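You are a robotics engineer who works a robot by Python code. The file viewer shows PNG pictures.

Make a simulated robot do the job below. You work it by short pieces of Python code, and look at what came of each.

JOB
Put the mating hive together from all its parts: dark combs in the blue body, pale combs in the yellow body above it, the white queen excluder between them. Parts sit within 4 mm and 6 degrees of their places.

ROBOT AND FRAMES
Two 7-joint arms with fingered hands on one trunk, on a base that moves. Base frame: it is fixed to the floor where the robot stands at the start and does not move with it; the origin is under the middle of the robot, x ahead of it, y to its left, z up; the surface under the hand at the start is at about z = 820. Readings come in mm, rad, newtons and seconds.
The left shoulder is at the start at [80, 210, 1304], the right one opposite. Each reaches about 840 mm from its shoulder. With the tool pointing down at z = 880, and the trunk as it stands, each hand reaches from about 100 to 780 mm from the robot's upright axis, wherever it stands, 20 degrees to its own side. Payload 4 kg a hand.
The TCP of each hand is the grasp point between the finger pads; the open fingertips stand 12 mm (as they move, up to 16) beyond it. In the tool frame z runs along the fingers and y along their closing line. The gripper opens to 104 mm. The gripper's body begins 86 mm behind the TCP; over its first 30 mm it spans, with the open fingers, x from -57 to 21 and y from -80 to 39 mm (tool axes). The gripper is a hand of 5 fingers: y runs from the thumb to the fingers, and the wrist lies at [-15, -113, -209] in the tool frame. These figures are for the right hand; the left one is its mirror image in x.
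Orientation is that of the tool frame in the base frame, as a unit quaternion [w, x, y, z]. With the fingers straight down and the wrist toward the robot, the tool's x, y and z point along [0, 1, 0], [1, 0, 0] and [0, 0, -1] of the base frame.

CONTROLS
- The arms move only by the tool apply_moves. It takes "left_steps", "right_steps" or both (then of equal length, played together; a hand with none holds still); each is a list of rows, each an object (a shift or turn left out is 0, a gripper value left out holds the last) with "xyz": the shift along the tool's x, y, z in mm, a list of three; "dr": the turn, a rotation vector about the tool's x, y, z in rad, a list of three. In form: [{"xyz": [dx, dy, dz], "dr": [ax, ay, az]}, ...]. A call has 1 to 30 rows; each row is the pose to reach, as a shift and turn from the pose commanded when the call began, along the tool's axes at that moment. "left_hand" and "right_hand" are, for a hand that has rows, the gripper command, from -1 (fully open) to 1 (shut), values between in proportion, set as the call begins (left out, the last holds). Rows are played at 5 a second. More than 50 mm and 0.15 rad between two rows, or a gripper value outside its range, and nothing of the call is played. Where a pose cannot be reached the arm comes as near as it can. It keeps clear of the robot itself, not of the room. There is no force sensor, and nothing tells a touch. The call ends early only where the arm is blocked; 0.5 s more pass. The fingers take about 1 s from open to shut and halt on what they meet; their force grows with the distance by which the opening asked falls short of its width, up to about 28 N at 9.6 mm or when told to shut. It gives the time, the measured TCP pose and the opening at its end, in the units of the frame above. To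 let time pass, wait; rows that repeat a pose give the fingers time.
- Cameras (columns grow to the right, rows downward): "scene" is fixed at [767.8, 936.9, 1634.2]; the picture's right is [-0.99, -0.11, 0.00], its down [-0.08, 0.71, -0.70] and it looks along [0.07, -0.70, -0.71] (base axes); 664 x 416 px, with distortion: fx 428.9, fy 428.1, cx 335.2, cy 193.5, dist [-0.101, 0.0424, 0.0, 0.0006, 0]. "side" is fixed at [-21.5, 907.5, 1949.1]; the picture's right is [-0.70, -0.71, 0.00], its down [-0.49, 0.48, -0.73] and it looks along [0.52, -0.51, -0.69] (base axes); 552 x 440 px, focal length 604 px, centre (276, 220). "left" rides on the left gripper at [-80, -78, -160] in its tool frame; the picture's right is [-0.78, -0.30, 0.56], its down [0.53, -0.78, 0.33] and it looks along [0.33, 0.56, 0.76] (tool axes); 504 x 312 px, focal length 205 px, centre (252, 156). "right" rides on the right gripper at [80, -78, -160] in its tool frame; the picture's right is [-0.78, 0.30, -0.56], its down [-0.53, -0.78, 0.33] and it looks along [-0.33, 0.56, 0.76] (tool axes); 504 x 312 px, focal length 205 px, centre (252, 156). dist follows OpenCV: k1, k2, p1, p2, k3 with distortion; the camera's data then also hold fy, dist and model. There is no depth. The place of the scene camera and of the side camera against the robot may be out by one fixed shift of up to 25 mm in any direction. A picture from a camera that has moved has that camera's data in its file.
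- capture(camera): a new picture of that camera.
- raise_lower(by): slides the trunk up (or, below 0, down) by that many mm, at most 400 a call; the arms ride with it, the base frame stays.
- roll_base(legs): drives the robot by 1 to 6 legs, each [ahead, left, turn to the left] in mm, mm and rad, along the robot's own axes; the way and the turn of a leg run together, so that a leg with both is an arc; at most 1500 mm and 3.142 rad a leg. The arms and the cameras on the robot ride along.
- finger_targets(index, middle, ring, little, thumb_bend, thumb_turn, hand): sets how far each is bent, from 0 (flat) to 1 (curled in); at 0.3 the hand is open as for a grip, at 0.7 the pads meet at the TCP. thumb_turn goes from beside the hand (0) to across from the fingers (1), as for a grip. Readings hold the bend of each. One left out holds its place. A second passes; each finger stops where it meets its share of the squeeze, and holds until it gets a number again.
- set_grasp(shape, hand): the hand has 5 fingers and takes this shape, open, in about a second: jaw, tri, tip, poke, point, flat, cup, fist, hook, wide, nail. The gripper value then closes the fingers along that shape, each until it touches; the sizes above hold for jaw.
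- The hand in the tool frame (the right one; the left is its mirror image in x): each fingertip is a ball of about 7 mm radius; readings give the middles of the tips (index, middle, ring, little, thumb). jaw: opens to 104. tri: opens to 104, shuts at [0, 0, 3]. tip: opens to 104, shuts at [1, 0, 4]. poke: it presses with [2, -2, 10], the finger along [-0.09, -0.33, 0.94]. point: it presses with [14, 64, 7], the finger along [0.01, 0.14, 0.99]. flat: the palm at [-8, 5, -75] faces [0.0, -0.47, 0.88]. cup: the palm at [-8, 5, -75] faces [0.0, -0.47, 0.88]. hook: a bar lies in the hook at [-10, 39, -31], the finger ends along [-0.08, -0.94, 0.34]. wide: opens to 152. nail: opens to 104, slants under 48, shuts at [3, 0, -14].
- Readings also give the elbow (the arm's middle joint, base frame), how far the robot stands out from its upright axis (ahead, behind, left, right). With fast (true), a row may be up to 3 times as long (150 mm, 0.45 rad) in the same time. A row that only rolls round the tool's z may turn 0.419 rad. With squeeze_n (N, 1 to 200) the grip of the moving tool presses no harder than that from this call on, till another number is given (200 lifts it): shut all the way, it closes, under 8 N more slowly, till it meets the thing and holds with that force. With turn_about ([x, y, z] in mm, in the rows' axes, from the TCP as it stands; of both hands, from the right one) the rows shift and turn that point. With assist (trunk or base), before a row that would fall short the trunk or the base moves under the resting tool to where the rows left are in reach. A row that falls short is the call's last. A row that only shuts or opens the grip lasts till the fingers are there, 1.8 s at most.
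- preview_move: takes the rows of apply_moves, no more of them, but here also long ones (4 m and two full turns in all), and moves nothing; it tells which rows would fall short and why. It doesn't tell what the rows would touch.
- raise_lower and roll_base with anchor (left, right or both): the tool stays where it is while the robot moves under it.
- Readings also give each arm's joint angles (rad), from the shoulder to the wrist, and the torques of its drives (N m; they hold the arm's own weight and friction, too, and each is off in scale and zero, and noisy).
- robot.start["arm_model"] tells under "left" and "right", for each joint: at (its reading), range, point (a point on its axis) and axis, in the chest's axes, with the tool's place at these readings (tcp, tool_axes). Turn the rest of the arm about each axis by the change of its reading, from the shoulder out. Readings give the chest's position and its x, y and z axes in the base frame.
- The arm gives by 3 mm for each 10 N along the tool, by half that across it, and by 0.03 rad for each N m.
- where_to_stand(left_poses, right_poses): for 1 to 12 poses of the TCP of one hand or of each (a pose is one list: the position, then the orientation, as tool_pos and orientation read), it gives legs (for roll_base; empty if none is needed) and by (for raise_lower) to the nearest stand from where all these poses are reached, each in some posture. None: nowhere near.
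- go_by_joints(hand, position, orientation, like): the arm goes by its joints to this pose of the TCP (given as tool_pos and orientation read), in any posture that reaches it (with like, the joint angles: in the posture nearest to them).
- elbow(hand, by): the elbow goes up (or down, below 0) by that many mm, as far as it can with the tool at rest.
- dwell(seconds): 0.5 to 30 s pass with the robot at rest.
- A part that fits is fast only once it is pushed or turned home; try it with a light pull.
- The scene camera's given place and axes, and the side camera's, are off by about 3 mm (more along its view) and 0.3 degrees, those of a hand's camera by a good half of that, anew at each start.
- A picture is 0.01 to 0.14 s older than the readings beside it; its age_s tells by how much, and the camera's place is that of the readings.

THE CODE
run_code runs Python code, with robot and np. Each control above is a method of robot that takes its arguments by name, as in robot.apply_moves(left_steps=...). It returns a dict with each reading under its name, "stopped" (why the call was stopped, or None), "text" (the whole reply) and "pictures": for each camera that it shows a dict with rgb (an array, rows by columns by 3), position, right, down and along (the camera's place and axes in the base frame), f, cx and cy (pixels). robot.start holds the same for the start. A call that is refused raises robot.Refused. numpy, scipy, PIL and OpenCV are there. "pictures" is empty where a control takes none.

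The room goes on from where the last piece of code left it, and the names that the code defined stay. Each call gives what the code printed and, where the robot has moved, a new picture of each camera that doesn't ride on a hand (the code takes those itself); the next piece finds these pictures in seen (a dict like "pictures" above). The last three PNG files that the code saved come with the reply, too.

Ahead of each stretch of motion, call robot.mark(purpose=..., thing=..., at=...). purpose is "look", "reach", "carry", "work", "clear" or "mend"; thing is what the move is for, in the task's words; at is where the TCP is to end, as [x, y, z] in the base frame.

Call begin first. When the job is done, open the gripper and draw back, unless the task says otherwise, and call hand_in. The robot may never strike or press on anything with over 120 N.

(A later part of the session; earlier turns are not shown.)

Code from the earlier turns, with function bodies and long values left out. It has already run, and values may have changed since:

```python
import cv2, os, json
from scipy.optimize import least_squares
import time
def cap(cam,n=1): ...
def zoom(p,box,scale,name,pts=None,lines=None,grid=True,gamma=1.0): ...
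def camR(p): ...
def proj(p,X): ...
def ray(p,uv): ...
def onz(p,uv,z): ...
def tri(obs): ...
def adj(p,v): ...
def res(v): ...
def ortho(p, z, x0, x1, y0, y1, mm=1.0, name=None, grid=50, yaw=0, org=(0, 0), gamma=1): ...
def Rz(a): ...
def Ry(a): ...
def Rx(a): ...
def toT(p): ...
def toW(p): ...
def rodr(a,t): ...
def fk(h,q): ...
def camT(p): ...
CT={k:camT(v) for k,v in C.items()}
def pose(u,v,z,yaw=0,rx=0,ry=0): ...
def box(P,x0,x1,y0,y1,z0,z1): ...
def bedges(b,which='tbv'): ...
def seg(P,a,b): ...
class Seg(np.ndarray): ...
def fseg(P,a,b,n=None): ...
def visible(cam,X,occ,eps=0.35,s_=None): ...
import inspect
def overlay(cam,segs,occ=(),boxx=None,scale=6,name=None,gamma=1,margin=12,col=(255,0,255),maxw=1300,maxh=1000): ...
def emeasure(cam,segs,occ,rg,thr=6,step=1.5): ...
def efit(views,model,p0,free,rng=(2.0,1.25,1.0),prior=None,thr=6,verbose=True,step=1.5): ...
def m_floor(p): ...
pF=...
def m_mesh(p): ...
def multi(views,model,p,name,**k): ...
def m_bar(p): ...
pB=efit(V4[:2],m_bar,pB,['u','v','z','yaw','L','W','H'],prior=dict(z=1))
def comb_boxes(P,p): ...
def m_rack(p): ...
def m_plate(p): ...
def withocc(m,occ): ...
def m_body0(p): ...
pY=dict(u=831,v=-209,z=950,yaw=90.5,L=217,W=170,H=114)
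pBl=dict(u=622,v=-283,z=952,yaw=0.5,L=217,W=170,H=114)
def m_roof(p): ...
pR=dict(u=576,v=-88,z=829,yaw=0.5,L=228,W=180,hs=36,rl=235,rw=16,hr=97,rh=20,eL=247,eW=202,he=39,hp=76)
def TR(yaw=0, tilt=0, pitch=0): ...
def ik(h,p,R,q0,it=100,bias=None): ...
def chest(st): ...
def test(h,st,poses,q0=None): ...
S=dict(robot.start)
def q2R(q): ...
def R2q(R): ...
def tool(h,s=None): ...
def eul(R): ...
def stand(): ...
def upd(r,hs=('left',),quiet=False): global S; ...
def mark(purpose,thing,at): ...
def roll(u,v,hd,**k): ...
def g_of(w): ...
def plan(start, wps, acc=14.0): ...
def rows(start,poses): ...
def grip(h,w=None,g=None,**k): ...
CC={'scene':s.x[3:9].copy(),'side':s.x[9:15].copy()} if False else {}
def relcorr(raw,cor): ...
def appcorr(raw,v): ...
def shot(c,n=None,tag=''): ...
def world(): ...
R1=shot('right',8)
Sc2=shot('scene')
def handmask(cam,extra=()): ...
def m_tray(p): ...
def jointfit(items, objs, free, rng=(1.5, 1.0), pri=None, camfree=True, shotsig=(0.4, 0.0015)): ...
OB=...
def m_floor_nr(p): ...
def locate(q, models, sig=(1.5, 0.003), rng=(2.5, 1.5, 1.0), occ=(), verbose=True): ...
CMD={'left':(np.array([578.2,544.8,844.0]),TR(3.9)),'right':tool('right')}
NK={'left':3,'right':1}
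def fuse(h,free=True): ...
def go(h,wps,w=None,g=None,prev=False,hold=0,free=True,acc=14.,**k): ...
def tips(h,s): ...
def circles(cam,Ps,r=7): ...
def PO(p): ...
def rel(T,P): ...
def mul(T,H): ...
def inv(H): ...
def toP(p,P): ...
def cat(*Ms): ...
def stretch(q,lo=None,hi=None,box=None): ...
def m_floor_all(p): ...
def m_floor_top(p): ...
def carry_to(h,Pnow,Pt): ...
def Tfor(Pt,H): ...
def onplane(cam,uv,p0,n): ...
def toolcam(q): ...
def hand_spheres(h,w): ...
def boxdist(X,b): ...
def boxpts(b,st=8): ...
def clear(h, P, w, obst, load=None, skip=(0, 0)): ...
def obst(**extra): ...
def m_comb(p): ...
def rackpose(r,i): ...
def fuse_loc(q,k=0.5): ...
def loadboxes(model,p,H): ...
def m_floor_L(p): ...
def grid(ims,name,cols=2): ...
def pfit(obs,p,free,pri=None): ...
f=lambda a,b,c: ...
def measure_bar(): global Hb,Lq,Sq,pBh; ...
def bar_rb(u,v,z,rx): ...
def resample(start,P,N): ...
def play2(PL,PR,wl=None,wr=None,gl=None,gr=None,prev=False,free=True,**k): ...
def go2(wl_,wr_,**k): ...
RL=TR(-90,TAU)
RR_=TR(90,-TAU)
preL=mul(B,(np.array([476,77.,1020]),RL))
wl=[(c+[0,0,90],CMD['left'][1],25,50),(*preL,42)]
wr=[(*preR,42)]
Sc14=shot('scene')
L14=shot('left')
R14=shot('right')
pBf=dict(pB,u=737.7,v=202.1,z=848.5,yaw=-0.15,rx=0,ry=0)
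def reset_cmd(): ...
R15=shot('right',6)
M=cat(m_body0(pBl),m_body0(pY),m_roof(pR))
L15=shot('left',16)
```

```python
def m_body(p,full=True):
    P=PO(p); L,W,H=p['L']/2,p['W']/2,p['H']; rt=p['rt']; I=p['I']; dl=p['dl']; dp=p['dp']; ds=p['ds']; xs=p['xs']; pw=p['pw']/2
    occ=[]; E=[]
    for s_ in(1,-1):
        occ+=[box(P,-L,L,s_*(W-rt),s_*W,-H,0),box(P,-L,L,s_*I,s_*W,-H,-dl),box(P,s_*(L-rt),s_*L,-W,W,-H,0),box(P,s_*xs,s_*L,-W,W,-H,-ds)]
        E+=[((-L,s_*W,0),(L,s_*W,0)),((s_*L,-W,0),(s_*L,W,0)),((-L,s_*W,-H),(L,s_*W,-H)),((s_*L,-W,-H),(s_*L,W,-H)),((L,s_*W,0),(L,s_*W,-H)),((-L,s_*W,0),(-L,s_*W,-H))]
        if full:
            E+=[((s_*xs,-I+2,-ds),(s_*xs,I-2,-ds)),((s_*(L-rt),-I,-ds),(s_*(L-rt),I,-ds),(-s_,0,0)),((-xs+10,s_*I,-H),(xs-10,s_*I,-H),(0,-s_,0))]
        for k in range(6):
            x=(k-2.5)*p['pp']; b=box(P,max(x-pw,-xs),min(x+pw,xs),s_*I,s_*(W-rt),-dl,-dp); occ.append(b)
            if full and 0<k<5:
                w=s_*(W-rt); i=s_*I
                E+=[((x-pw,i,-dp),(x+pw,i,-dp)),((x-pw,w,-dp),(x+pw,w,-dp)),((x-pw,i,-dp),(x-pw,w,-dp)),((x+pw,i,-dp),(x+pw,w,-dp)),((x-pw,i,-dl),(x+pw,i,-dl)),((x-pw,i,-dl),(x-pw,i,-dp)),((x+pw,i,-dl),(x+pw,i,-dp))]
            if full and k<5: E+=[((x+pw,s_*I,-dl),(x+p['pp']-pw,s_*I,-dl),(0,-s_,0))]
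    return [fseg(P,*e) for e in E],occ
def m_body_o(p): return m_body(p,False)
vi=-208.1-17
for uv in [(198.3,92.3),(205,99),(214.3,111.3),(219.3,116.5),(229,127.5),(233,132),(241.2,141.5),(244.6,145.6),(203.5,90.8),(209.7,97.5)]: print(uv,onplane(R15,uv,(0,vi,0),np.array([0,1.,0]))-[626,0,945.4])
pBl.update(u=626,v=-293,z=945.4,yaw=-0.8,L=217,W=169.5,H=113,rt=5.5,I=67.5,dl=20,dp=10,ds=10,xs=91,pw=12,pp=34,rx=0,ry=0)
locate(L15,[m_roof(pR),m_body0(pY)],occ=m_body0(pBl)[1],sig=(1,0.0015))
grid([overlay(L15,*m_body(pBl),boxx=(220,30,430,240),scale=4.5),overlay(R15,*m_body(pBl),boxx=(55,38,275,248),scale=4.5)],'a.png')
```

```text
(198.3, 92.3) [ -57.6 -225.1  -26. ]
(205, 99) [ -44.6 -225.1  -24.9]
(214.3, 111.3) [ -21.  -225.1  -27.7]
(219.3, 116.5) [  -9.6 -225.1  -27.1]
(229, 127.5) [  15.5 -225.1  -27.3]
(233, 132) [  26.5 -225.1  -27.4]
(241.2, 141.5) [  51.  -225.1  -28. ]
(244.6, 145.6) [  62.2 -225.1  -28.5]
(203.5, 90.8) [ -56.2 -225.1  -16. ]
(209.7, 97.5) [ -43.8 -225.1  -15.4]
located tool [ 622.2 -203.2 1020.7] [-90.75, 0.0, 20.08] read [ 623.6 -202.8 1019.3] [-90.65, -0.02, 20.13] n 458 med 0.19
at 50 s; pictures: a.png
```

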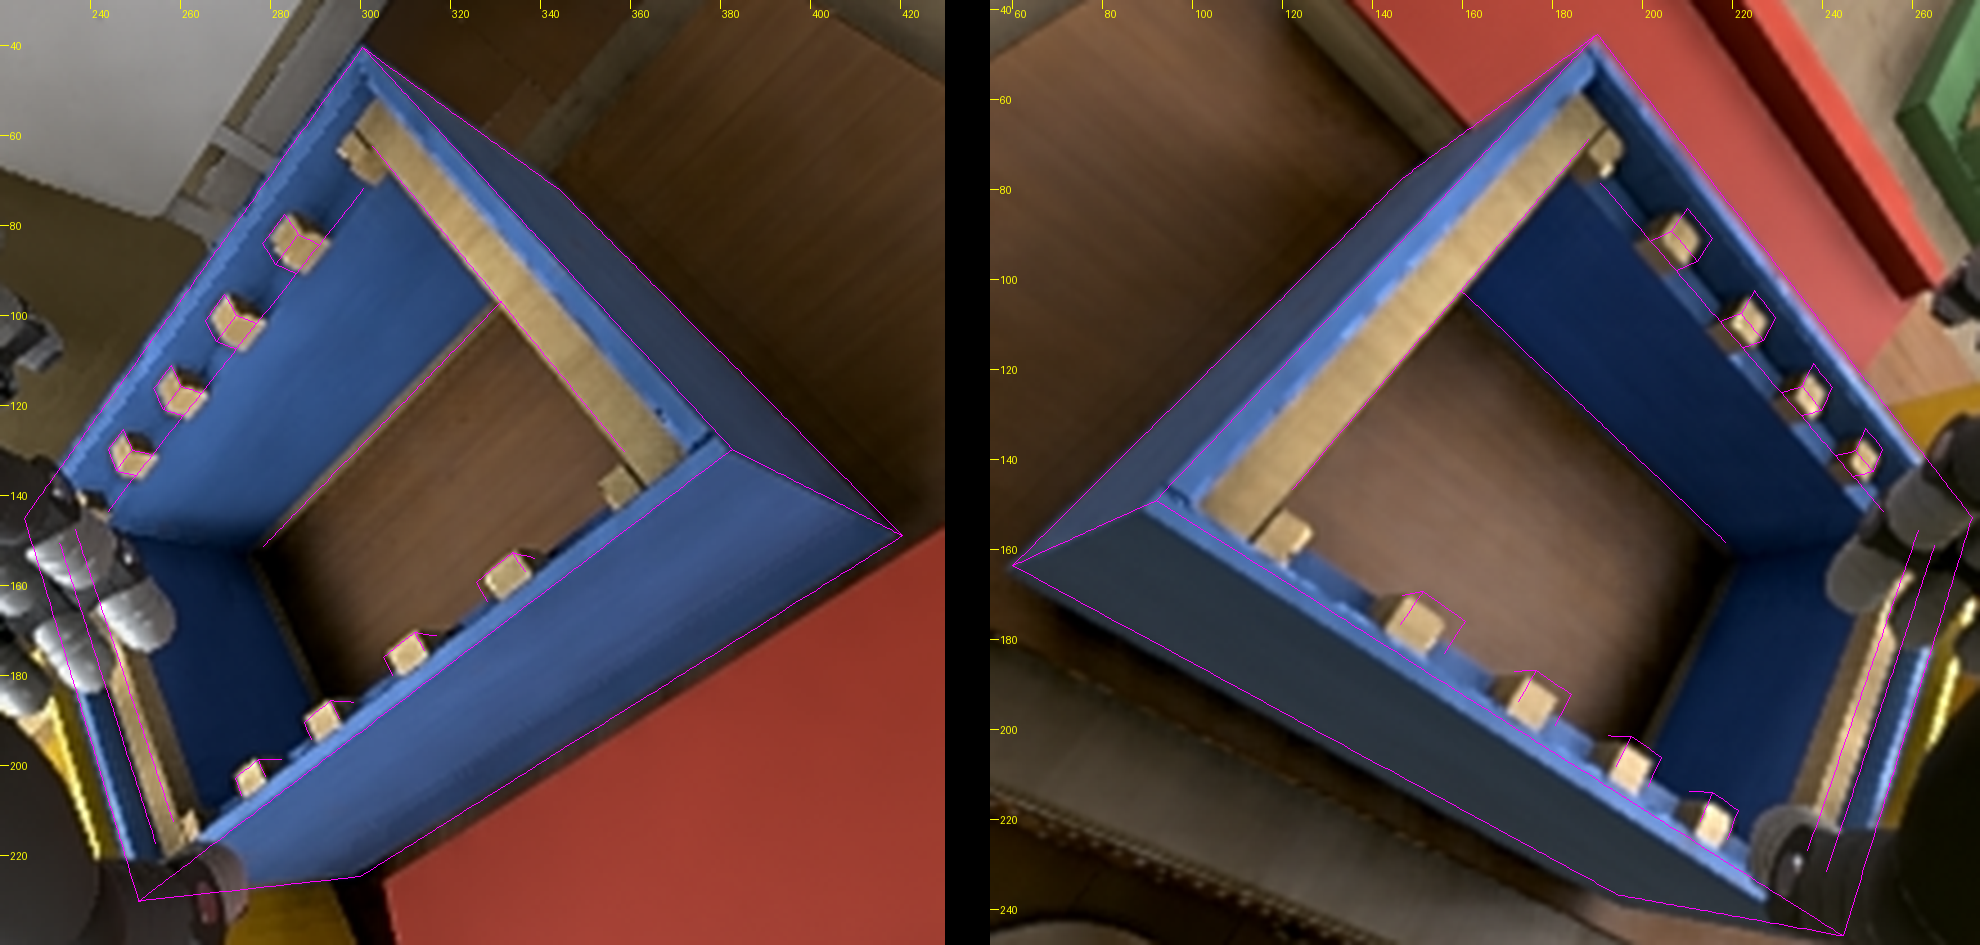

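```python
src=inspect.getsource(jointfit) if False else None
def jointfit(items,objs,free,rng=(1.5,1.0),pri=None,camfree=(),shotsig=(0.8,0.0015)):
    pri=pri or {}; keys=[(o,k) for o in free for k in free[o]]; ctypes=list(camfree)
    hand=[i for i,it in enumerate(items) if it[0]['cam'] in('left','right')]
    x=np.r_[[objs[o][1][k] for o,k in keys],np.concatenate([CC[c] for c in ctypes]) if ctypes else [],np.zeros(6*len(hand))]; x0=x.copy(); nk=len(keys); nc=6*len(ctypes)
    def cams_of(x):
        out=[]
        for i,it in enumerate(items):
            c=it[0]; v=x[nk+6*ctypes.index(c['cam']):][:6] if c['cam'] in ctypes else CC[c['cam']]
            if i in hand: v=v+x[nk+nc+6*hand.index(i):][:6]
            q=appcorr(c['raw'],v); q['mask']=c.get('mask'); out.append(q)
        return out
    def par(x,o): 
        p=dict(objs[o][1]); p.update({k:x[j] for j,(oo,k) in enumerate(keys) if oo==o}); return p
    cache={}
    def segs(x,o):
        key=(o,tuple(x[j] for j,(oo,k) in enumerate(keys) if oo==o))
        if key not in cache:
            m=objs[o][0](par(x,o)); cache[key]=(m[0],m[1],np.array([np.asarray(a) for a in m[0]]))
        return cache[key]
    for rg in rng:
        cs=cams_of(x); M=[]
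        for i,it in enumerate(items):
            occ=sum([segs(x,o)[1] for o in list(it[1])+list(it[2] if len(it)>2 else [])],[])
            for o in it[1]:
                m=emeasure(cs[i],segs(x,o)[0],occ,rg,step=2)
                if len(m): M.append((i,o,m))
        def rs(x,sep=False):
            cs=cams_of(x); out=[]
            for i,o,m in M:
                Sg=segs(x,o)[2]; k=m[:,0].astype(int); X=Sg[k,0]+m[:,1:2]*(Sg[k,1]-Sg[k,0])
                e=((proj(cs[i],X)-m[:,2:4])*m[:,4:6]).sum(1)*m[:,6]/0.3
                out.append(e if sep else np.sign(e)*np.sqrt(np.log1p(e*e))*0.4)
            if sep: return out
            out.append(np.array([(x[j]-x0[j])/pri.get((o,k),pri.get(k,10)) for j,(o,k) in enumerate(keys)]))
            for j,c in enumerate(ctypes):
                v=x[nk+6*j:][:6]; out.append(np.r_[v[:3]/2,v[3:]/0.003] if c in('left','right') else np.r_[(v[:3]-x0[nk+6*j:][:3])/8,v[3:]/0.005])
            out.append(x[nk+nc:]/np.tile([shotsig[0]]*3+[shotsig[1]]*3,len(hand)))
            return np.concatenate(out)
        sc=np.r_[np.ones(nk),np.tile([1,1,1,.002,.002,.002],len(ctypes)+len(hand))]
        x=least_squares(rs,x,x_scale=sc,max_nfev=12).x
    for o in free:
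        objs[o][1].update({k:float(v) for k,v in par(x,o).items() if k in free[o]}); print(o,{k:round(objs[o][1][k],2) for k in free[o]})
    for j,c in enumerate(ctypes): CC[c]=x[nk+6*j:][:6].copy(); print(c,CC[c]*[1,1,1,1e3,1e3,1e3])
    print([(i,o,len(e),round(float(np.median(np.abs(e)))*.3,2)) for (i,o,m),e in zip(M,rs(x,True))])
    for i,(it,q) in enumerate(zip(items,cams_of(x))):
        c=it[0]; c.update({k:q[k] for k in('position','right','down','along')})
        if i in hand:
            base=appcorr(c['raw'],CC[c['cam']]); p,R=tool(c['cam'],c['S']); D=camR(q).T@camR(base); c['tool']=(q['position']+D@(p-base['position']),D@R)
            print(i,c['cam'],'tool',c['tool'][0],eul(c['tool'][1]),'minus read',c['tool'][0]-p)
def othermask(cam):
    m=handmask(cam).astype(np.uint8); P=np.array([(80,0),(185,0),(190,40),(240,100),(232,120),(175,125),(125,95)])
    if cam=='right': P=np.c_[504-P[:,0],P[:,1]]
    cv2.fillPoly(m,[P.astype(np.int32)],1); return m>0
for q in(L14,L15,R14,R15): q['mask']=othermask(q['cam'])
pBl.update(pp=35.5,dl=25,dp=14,I=67,ds=12,v=-293.5,u=625)
pY.update({k:pBl[k] for k in['rt','I','dl','dp','ds','xs','pw','pp']},L=217,W=169.5,H=113,z=945,rx=0,ry=0)
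OB.update(Bl=(m_body,pBl),Blo=(m_body_o,pBl),Y=(m_body0,pY),F=(m_floor_nr,pF))
Sc2['mask']=None
t=time.time()
jointfit([(L15,['Bl','Y','R']),(R15,['Bl','R'],['Y']),(R1,['F','Bl','Y','R']),(R14,['F','R','Bl'],['Y']),(CT['right'],['F','K','R']),(L14,['R','Y'],['Bl']),(Sc2,['Y','Bl','R']),(CT['side'],['Y','R','Bl'])],OB,
 dict(Bl=['u','v','z','yaw','L','W','H','rt','I','dl','dp','ds','xs','pw','pp'],Y=['u','v','z','yaw','L','W','H'],R=['u','v','yaw','L','W','rl','rw','hr','eL','eW','he','hp']),rng=(3,2,1.25,1),camfree=['right'])
print(time.time()-t)
grid([overlay(L15,*m_body(pBl),boxx=(220,30,430,240),scale=4.5),overlay(R15,*m_body(pBl),boxx=(55,38,275,248),scale=4.5)],'a.png')
```

```text
Bl {'u': 626.57, 'v': -294.15, 'z': 945.3, 'yaw': -1.0, 'L': 217.49, 'W': 171.17, 'H': 109.18, 'rt': 5.4, 'I': 66.93, 'dl': 24.31, 'dp': 12.48, 'ds': 12.79, 'xs': 90.1, 'pw': 11.08, 'pp': 35.03}
Y {'u': 835.33, 'v': -214.22, 'z': 944.28, 'yaw': 90.47, 'L': 218.22, 'W': 172.7, 'H': 108.91}
R {'u': 577.69, 'v': -92.07, 'yaw': -0.14, 'L': 236.36, 'W': 189.95, 'rl': 231.81, 'rw': 17.04, 'hr': 91.89, 'eL': 246.2, 'eW': 204.07, 'he': 37.31, 'hp': 70.79}
right [ 1.4  0.7  4.6  1.3 -0.9  0.7]
[(0, 'Bl', 494, 0.1), (0, 'Y', 93, 0.13), (0, 'R', 337, 0.08), (1, 'Bl', 561, 0.11), (1, 'R', 182, 0.13), (2, 'F', 71, 0.14), (2, 'Bl', 157, 0.16), (2, 'Y', 193, 0.11), (2, 'R', 349, 0.12), (3, 'F', 147, 0.13), (3, 'R', 196, 0.09), (3, 'Bl', 149, 0.13), (4, 'F', 268, 0.1), (4, 'K', 145, 0.3), (4, 'R', 181, 0.17), (5, 'R', 158, 0.11), (5, 'Y', 77, 0.06), (6, 'Y', 135, 0.15), (6, 'Bl', 136, 0.27), (6, 'R', 204, 0.13), (7, 'Y', 109, 0.07), (7, 'R', 181, 0.12), (7, 'Bl', 71, 0.1)]
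0 left tool [ 622.3 -203.2 1020.2] [-90.67, -0.03, 20.14] minus read [-1.4 -0.4  0.9]
1 right tool [ 621.7 -358.2 1022.2] [88.8, -0.09, -20.11] minus read [0.  0.9 0.3]
2 right tool [ 461.9  -28.6 1100.9] [-42.41, 0.16, 0.04] minus read [-0.6 -0.3  0.3]
3 right tool [ 445.8  -27.7 1019.7] [47.5, 0.12, -20.15] minus read [-0.2  0.3 -0.9]
4 right tool [ 487.6   71.4 1100.4] [15.71, 0.3, -0.06] minus read [-0.2 -0.4 -0.4]
5 left tool [ 551.2   89.4 1019. ] [-132.06, 0.17, 20.02] minus read [-0.3  1.1  0.1]
48.08642292022705
at 50 s; pictures: a.png
```

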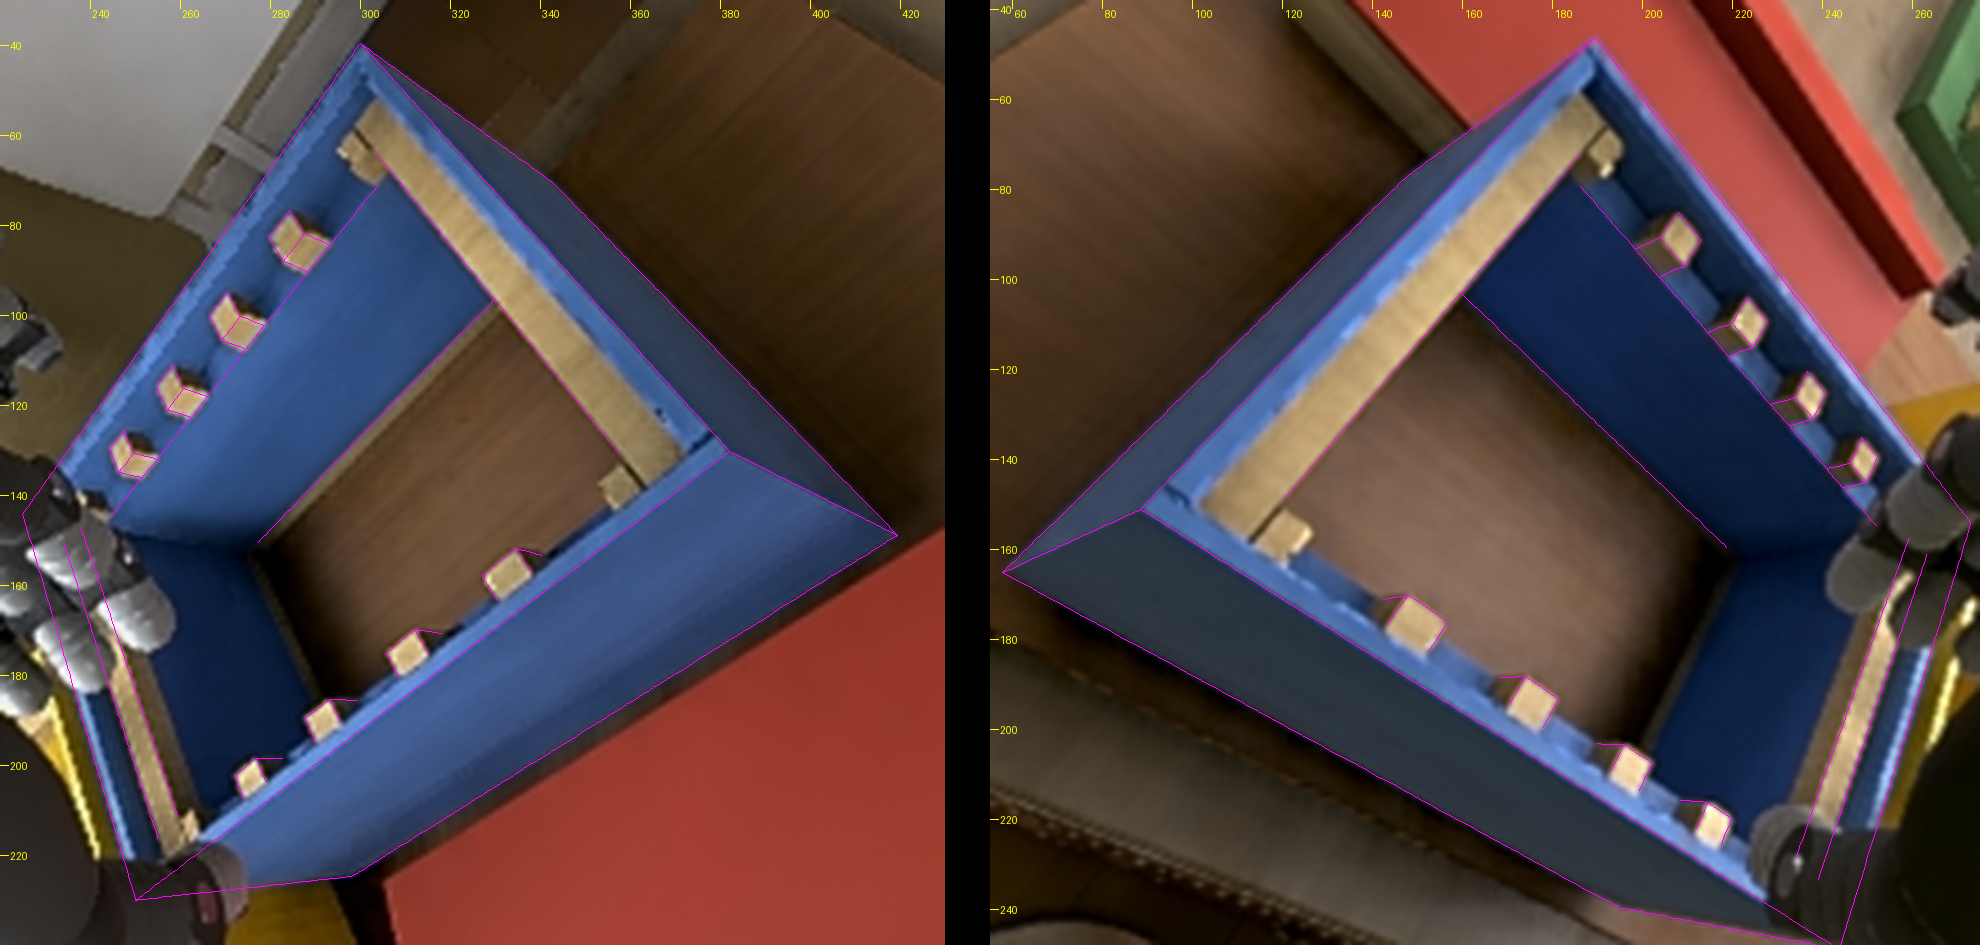

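```python
for q in(L15,R15): 
    h=q['cam']; CMD[h]=(0.5*(CMD[h][0]+q['tool'][0]-[0,0,0.6]),CMD[h][1])
PB=PO(pBl)
GL=(np.array([-5,76.3,-35.]),RL); GR=(np.array([-5,-76.3,-35.]),RR_)
TL,TRr=mul(PB,GL),mul(PB,GR); print(TL[0],TRr[0])
up=np.array([0,0,62.])
wl=[(TL[0]+up,TL[1],25,15),(*TL,22)]; wr=[(TRr[0]+up,TRr[1],25,15),(*TRr,22)]
ob=obst(blue=m_body(pBl)[1])
clear('left',plan(CMD['left'],wl),44,ob); clear('right',plan(CMD['right'],wr),44,ob)
mark('reach','blue body',TL[0])
r=go2(wl,wr)
L16=shot('left'); R16=shot('right'); L16['mask']=othermask('left'); R16['mask']=othermask('right')
grid([overlay(L16,*m_body(pBl),boxx=(150,0,504,312),scale=2.6),overlay(R16,*m_body(pBl),boxx=(0,0,354,312),scale=2.6)],'a.png')
```

```text
[ 622.9 -217.8  910.3] [ 620.2 -370.4  910.3]
7 rows; clearance: {('roof', 'hand'): (12.7, 6), ('blue', 'hand'): (12.6, 4.5)}
7 rows; clearance: {('blue', 'hand'): (12.6, 5)}
t=51.7 left [ 621.6 -219.3  909.7] ypr [-91.2, 0.2, 20.11] w 43.8 elbow [ 346.3   97.7 1077.4] chest z 1302.1
t=51.7 right [ 619.4 -371.3  909.2] ypr [88.76, 0.04, -20.04] w 43.7 elbow [ 274.  -492.  1008.7] chest z 1302.1
at 52 s; pictures: scene, side, a.png
```

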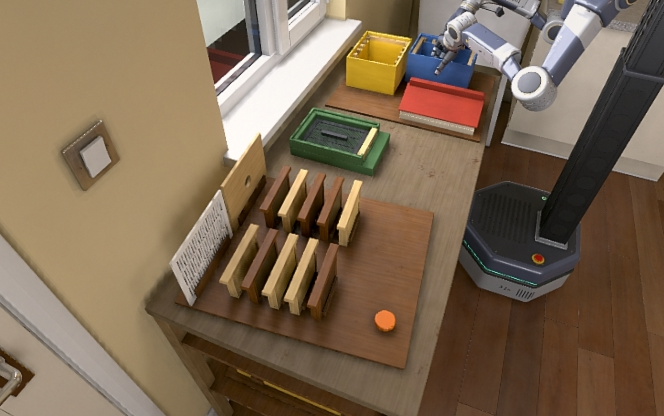

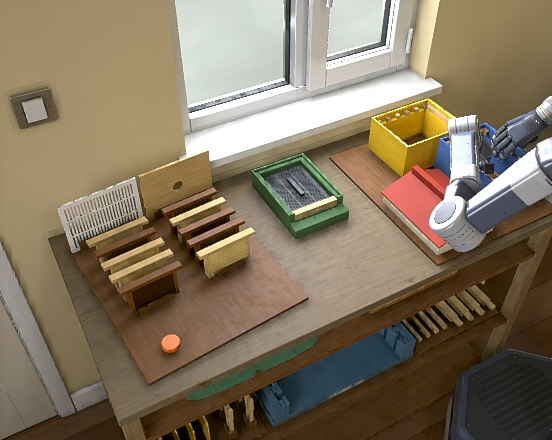

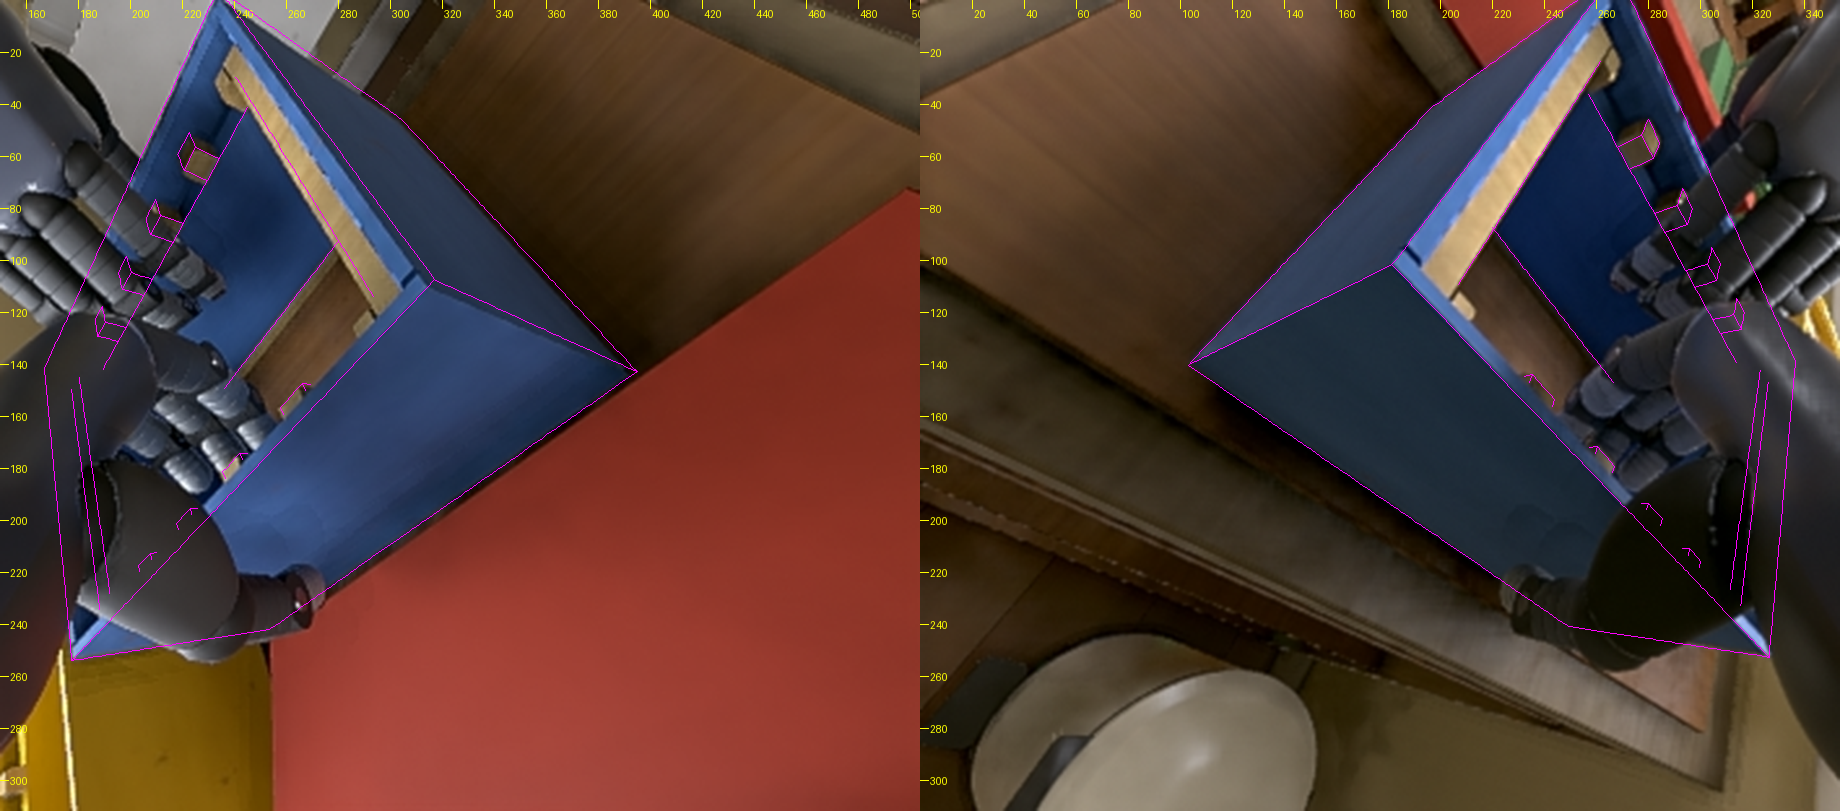

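```python
def grip2(wl=None,wr=None,**k):
    r=robot.apply_moves(left_steps=[dict(xyz=[0,0,0])],right_steps=[dict(xyz=[0,0,0])],left_hand=g_of(wl),right_hand=g_of(wr),**k); upd(r,('left','right')); print(S['left_fingertips'],'\n',S['right_fingertips']); return r
def move_obj(P0,wps,**k):
    H={h:rel(P0,CMD[h]) for h in CMD}; P=plan(P0,wps)
    return play2([mul(p,H['left']) for p in P],[mul(p,H['right']) for p in P],**k)
r=grip2(0,0,squeeze_n=200)
tq0=(S['left_joint torques'],S['right_joint torques'])
if min(S['left_width'],S['right_width'])>8:
    mark('carry','blue body',CMD['left'][0]+[0,0,125])
    r=move_obj(PB,[(PB[0]+[0,0,20],PB[1],10,5),(PB[0]+[-3,0,125],PB[1],28)],free=False)
    print(tq0,S['left_joint torques'],S['right_joint torques'],S['left_fingertips'],S['right_fingertips'])
    L17=shot('left'); R17=shot('right'); Sc17=shot('scene'); L17['mask']=othermask('left'); R17['mask']=othermask('right')
    pBh_=dict(pBl,u=pBl['u']-3,z=pBl['z']+124)
    pBh_=efit([L17,R17],m_body,pBh_,['u','v','z','yaw','rx','ry'],rng=(4,3,2,1))
    grid([overlay(L17,*m_body(pBh_),boxx=(150,0,504,312),scale=2.6),overlay(R17,*m_body(pBh_),boxx=(0,0,354,312),scale=2.6)],'a.png')
    zoom(Sc17,(380,0,510,110),9,'b.png',gamma=.7)
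```

```text
t=53.8 left [ 621.5 -218.8  910. ] ypr [-91.43, 0.22, 20.0] w 11.2 elbow [ 344.9   97.6 1080.7] chest z 1302.0
t=53.8 right [ 619.2 -370.9  909.4] ypr [88.98, 0.08, -20.04] w 12.7 elbow [ 274.3 -495.3 1008.4] chest z 1302.0
[[-5.3, 12.8, 3.9], [11.3, 14.3, 4.2], [27.3, 14.9, 0.1], [42.8, 10.8, -12.0], [0.4, -13.2, 2.6]] 
 [[5.2, 12.7, 3.0], [-11.0, 13.5, 3.5], [-27.8, 14.6, -0.3], [-42.3, 11.3, -12.9], [-0.2, -13.0, 2.2]]
t=55.9 left [ 619.6 -220.6 1035.2] ypr [-91.31, 0.2, 20.0] w 10.8 elbow [ 391.9  116.  1124.7] chest z 1304.3
t=55.9 right [ 617.6 -372.6 1034.9] ypr [89.19, 0.22, -20.18] w 11.9 elbow [ 343.  -494.9 1028.8] chest z 1304.3
([-0.74, 7.4, 4.98, 6.33, 0.55, 1.03, 0.19], [0.65, 7.29, 0.46, 7.41, 0.68, 0.59, 0.05]) [0.16, 8.7, 6.64, 4.42, 0.22, 1.37, 0.12] [-0.38, 8.2, 0.33, 6.6, 0.96, 1.08, 0.1] [[-5.3, 12.8, 3.9], [11.3, 14.3, 4.2], [27.3, 14.9, 0.1], [42.8, 10.8, -12.0], [0.4, -13.2, 2.6]] [[5.2, 12.7, 3.0], [-11.0, 13.5, 3.5], [-26.8, 14.3, -0.1], [-42.3, 11.3, -12.9], [-0.9, -13.4, 1.7]]
{'u': 623.23, 'v': -295.98, 'z': 1070.29, 'yaw': -0.73, 'rx': -0.76, 'ry': 0.04} [(303, 0.23), (589, 0.11)]
at 56 s; pictures: scene, side, a.png, b.png
```

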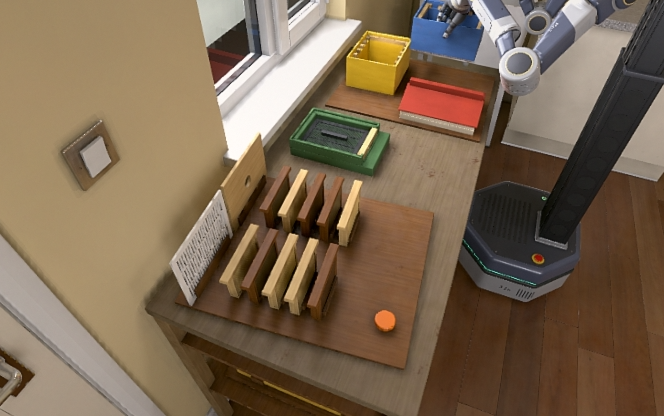

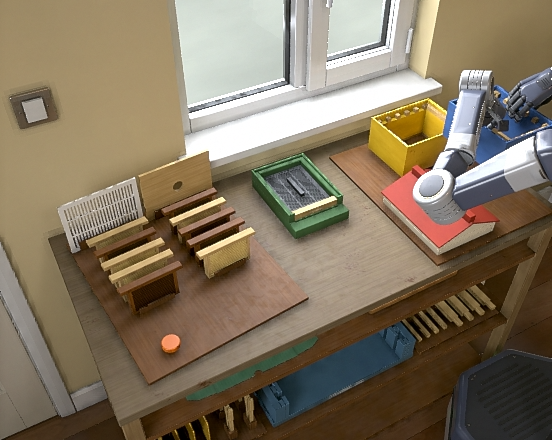

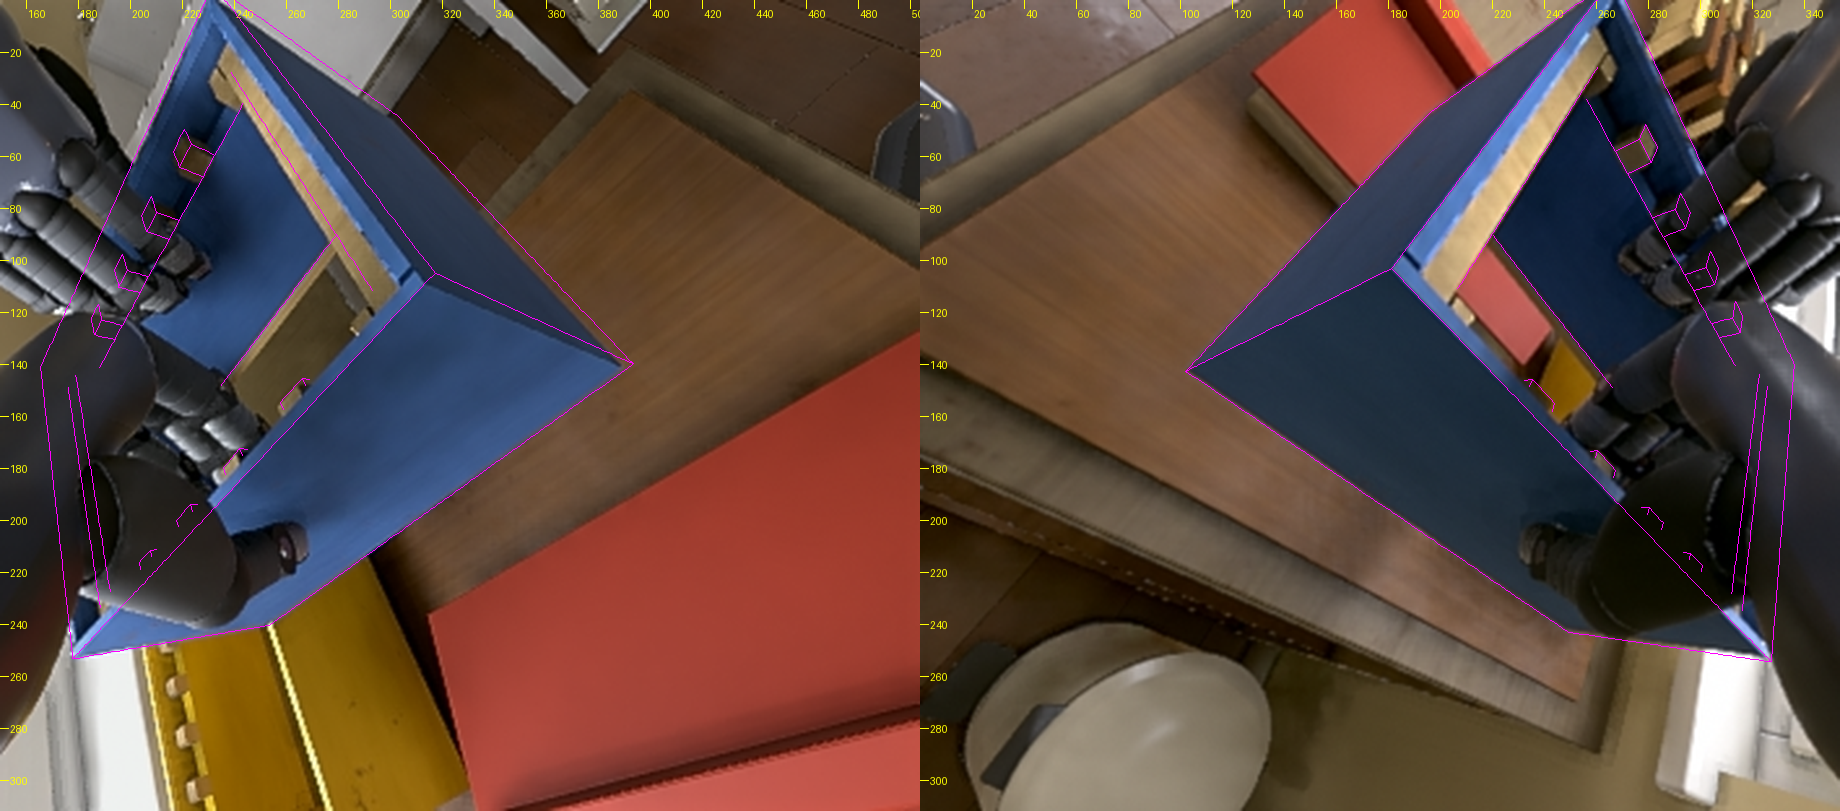

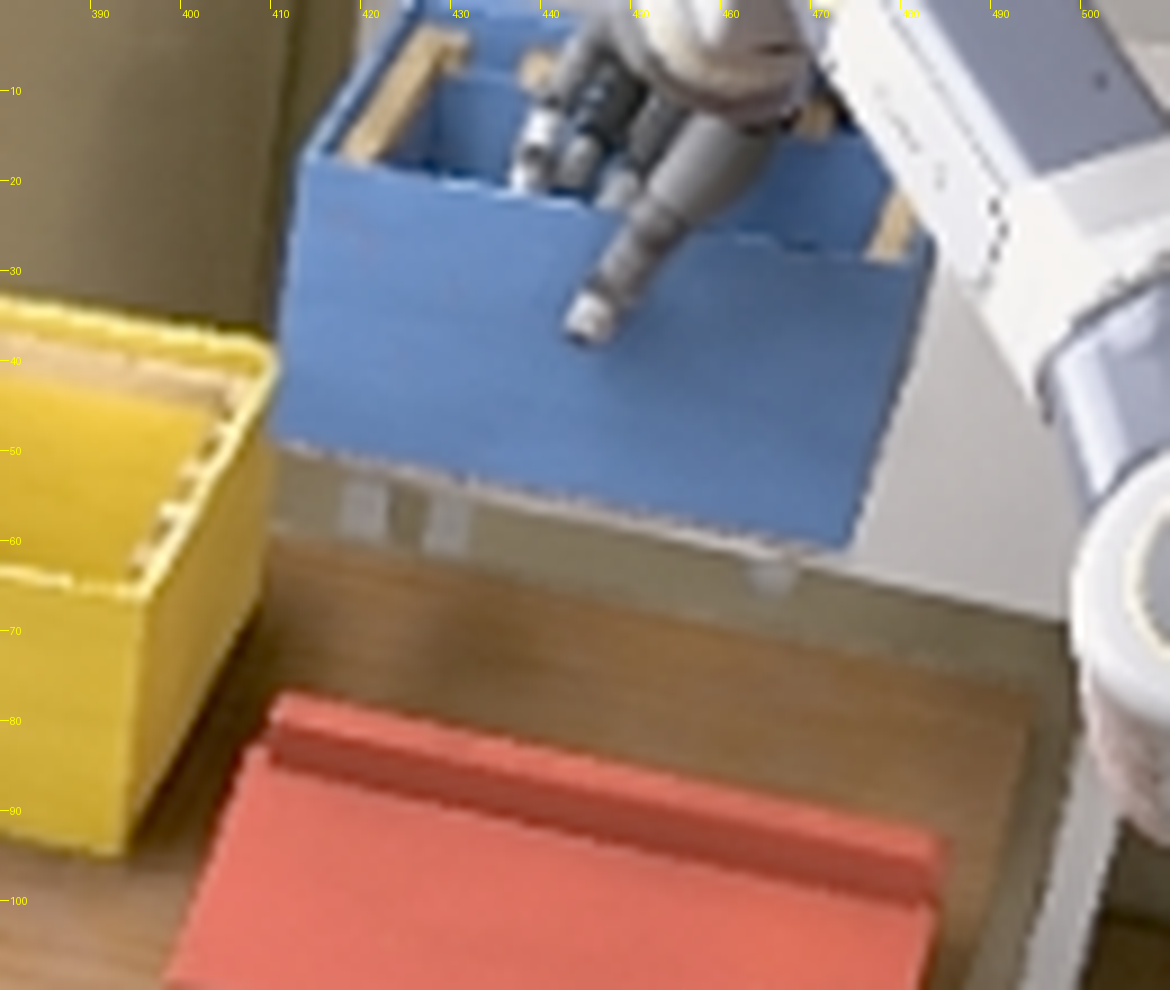

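```python
HB={h:rel(tool(h),PO(pBh_)) for h in CMD}; relLR=rel(CMD['left'],CMD['right'])
mark('carry','blue body',(831.6,278,952))
r=roll(156,214,0); reset_cmd()
L18=shot('left'); R18=shot('right'); Sc18=shot('scene'); L18['mask']=othermask('left'); R18['mask']=othermask('right')
Pl,Pr=[mul(tool(h),HB[h]) for h in('left','right')]; print(Pl[0],Pr[0])
Pn=((Pl[0]+Pr[0])/2,Pl[1]); pBh_=toP(pBh_,Pn)
H={h:rel(Pn,CMD[h]) for h in CMD}
tg=pose(836.6,202,1003,-0.15)
wps=[(np.array([826,202,1045.]),tg[1],36,35),(tg[0],tg[1],16)]
P=plan(Pn,wps)
ob=obst(blue=[]); 
clear('left',[mul(p,H['left']) for p in P],14,ob,load=[box(inv(H['left']),-109,109,-86,86,-118,0)]); clear('right',[mul(p,H['right']) for p in P],14,ob)
play2([mul(p,H['left']) for p in P],[mul(p,H['right']) for p in P],prev=True);
```

```text
t=59.3 left [ 622.7  271.7 1034.8] ypr [-89.22, 0.06, 19.96] w 10.8 elbow [ 385.3  600.3 1123.3] chest z 1303.2
t=59.3 right [ 625.4  120.6 1035.3] ypr [91.28, 0.37, -20.02] w 12.1 elbow [ 353.8  -12.9 1025.5] chest z 1303.2
stand [ 151.2  195.8    0.8 1303.2]
[ 629.1  196.6 1070.1] [ 628.3  197.5 1070.5]
10 rows; clearance: {('sill', 'load'): (28.2, 9), ('floor', 'load'): (7.8, 9)}
10 rows; clearance: {}
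10 rows; every row is in reach
left fingertips at the last pose, as now bent (base frame): [[869.0, 31.0, 963.0], [884.0, 25.0, 969.0], [897.0, 21.0, 978.0], [908.0, 21.0, 995.0], [882.0, 54.0, 967.0]]
right fingertips at the last pose, as now bent (base frame): [[834.0, -90.0, 961.0], [849.0, -95.0, 968.0], [863.0, -98.0, 976.0], [871.0, -103.0, 993.0], [831.0, -117.0, 965.0]]
at 59 s; pictures: scene, side
```

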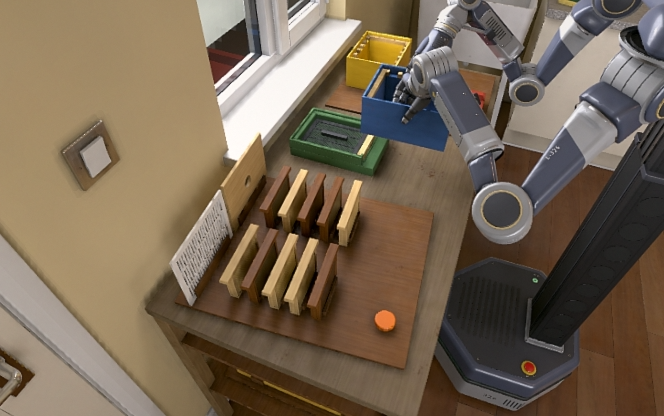

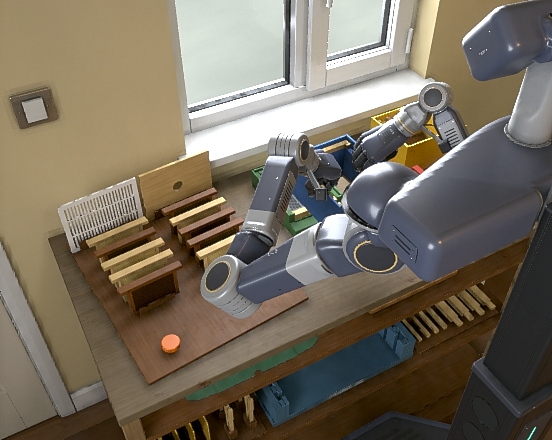

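```python
r=move_obj(Pn,wps,free=False)
def measure_body(p,under,sig=(1.5,0.002),scene_mask=None):
    global La,Ra,Sa
    La=shot('left'); Ra=shot('right'); Sa=shot('scene'); La['mask']=othermask('left'); Ra['mask']=othermask('right')
    Pl,Pr=[mul(tool(h),HB[h]) for h in('left','right')]; p=toP(p,((Pl[0]+Pr[0])/2,Pl[1]))
    out=[]
    for q in(La,Ra):
        locate(q,under,occ=m_body(p)[1]+[box(PO(p),-103,103,-79,79,-117,-100)],sig=sig)
        pp=toP(p,mul(q['tool'],HB[q['cam']])); pp=efit([q],m_body,pp,['u','v','z','yaw','rx','ry'],rng=(3,2,1,1)); out.append(pp); HB[q['cam']]=rel(q['tool'],PO(pp))
    p=dict(p,**{k:(out[0][k]+out[1][k])/2 for k in['u','v','z','yaw','rx','ry']})
    ps=efit([Sa],m_body_o,p,['u','v','yaw'],rng=(1.5,1))
    U=cat(*under)
    grid([overlay(La,*cat(m_body(out[0]),U),boxx=(190,0,504,312),scale=2.8,gamma=.8),overlay(Ra,*cat(m_body(out[1]),U),boxx=(0,0,314,312),scale=2.8,gamma=.8)],'a.png')
    overlay(Sa,*cat(m_body_o(p),U[:1]+(U[1],)),name='b.png',gamma=.8)
    return p
pBh_=measure_body(pBh_,[m_floor_L(pF)])
```

```text
t=62.5 left [833.8 276.5 968.1] ypr [-90.66, 1.27, 20.07] w 10.7 elbow [ 491.1  493.6 1181.6] chest z 1304.8
t=62.5 right [830.3 126.1 965.7] ypr [89.58, -0.6, -19.81] w 12.0 elbow [ 471.9  -10.7 1120.1] chest z 1304.8
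located tool [834.4 278.5 968.9] [-90.57, 1.25, 20.1] read [833.8 276.5 968.1] [-90.66, 1.27, 20.07] n 544 med 0.13
{'u': 838.65, 'v': 203.26, 'z': 1004.44, 'yaw': -1.35, 'rx': 0.56, 'ry': 0.05} [(527, 0.1)]
located tool [830.3 127.6 966. ] [89.6, -0.62, -19.91] read [830.3 126.1 965.7] [89.58, -0.6, -19.81] n 470 med 0.12
{'u': 835.47, 'v': 200.8, 'z': 1005.07, 'yaw': -0.35, 'rx': -0.23, 'ry': 1.36} [(418, 0.29)]
{'u': 836.54, 'v': 204.84, 'yaw': -1.93} [(228, 0.21)]
at 63 s; pictures: scene, side, a.png, b.png
```

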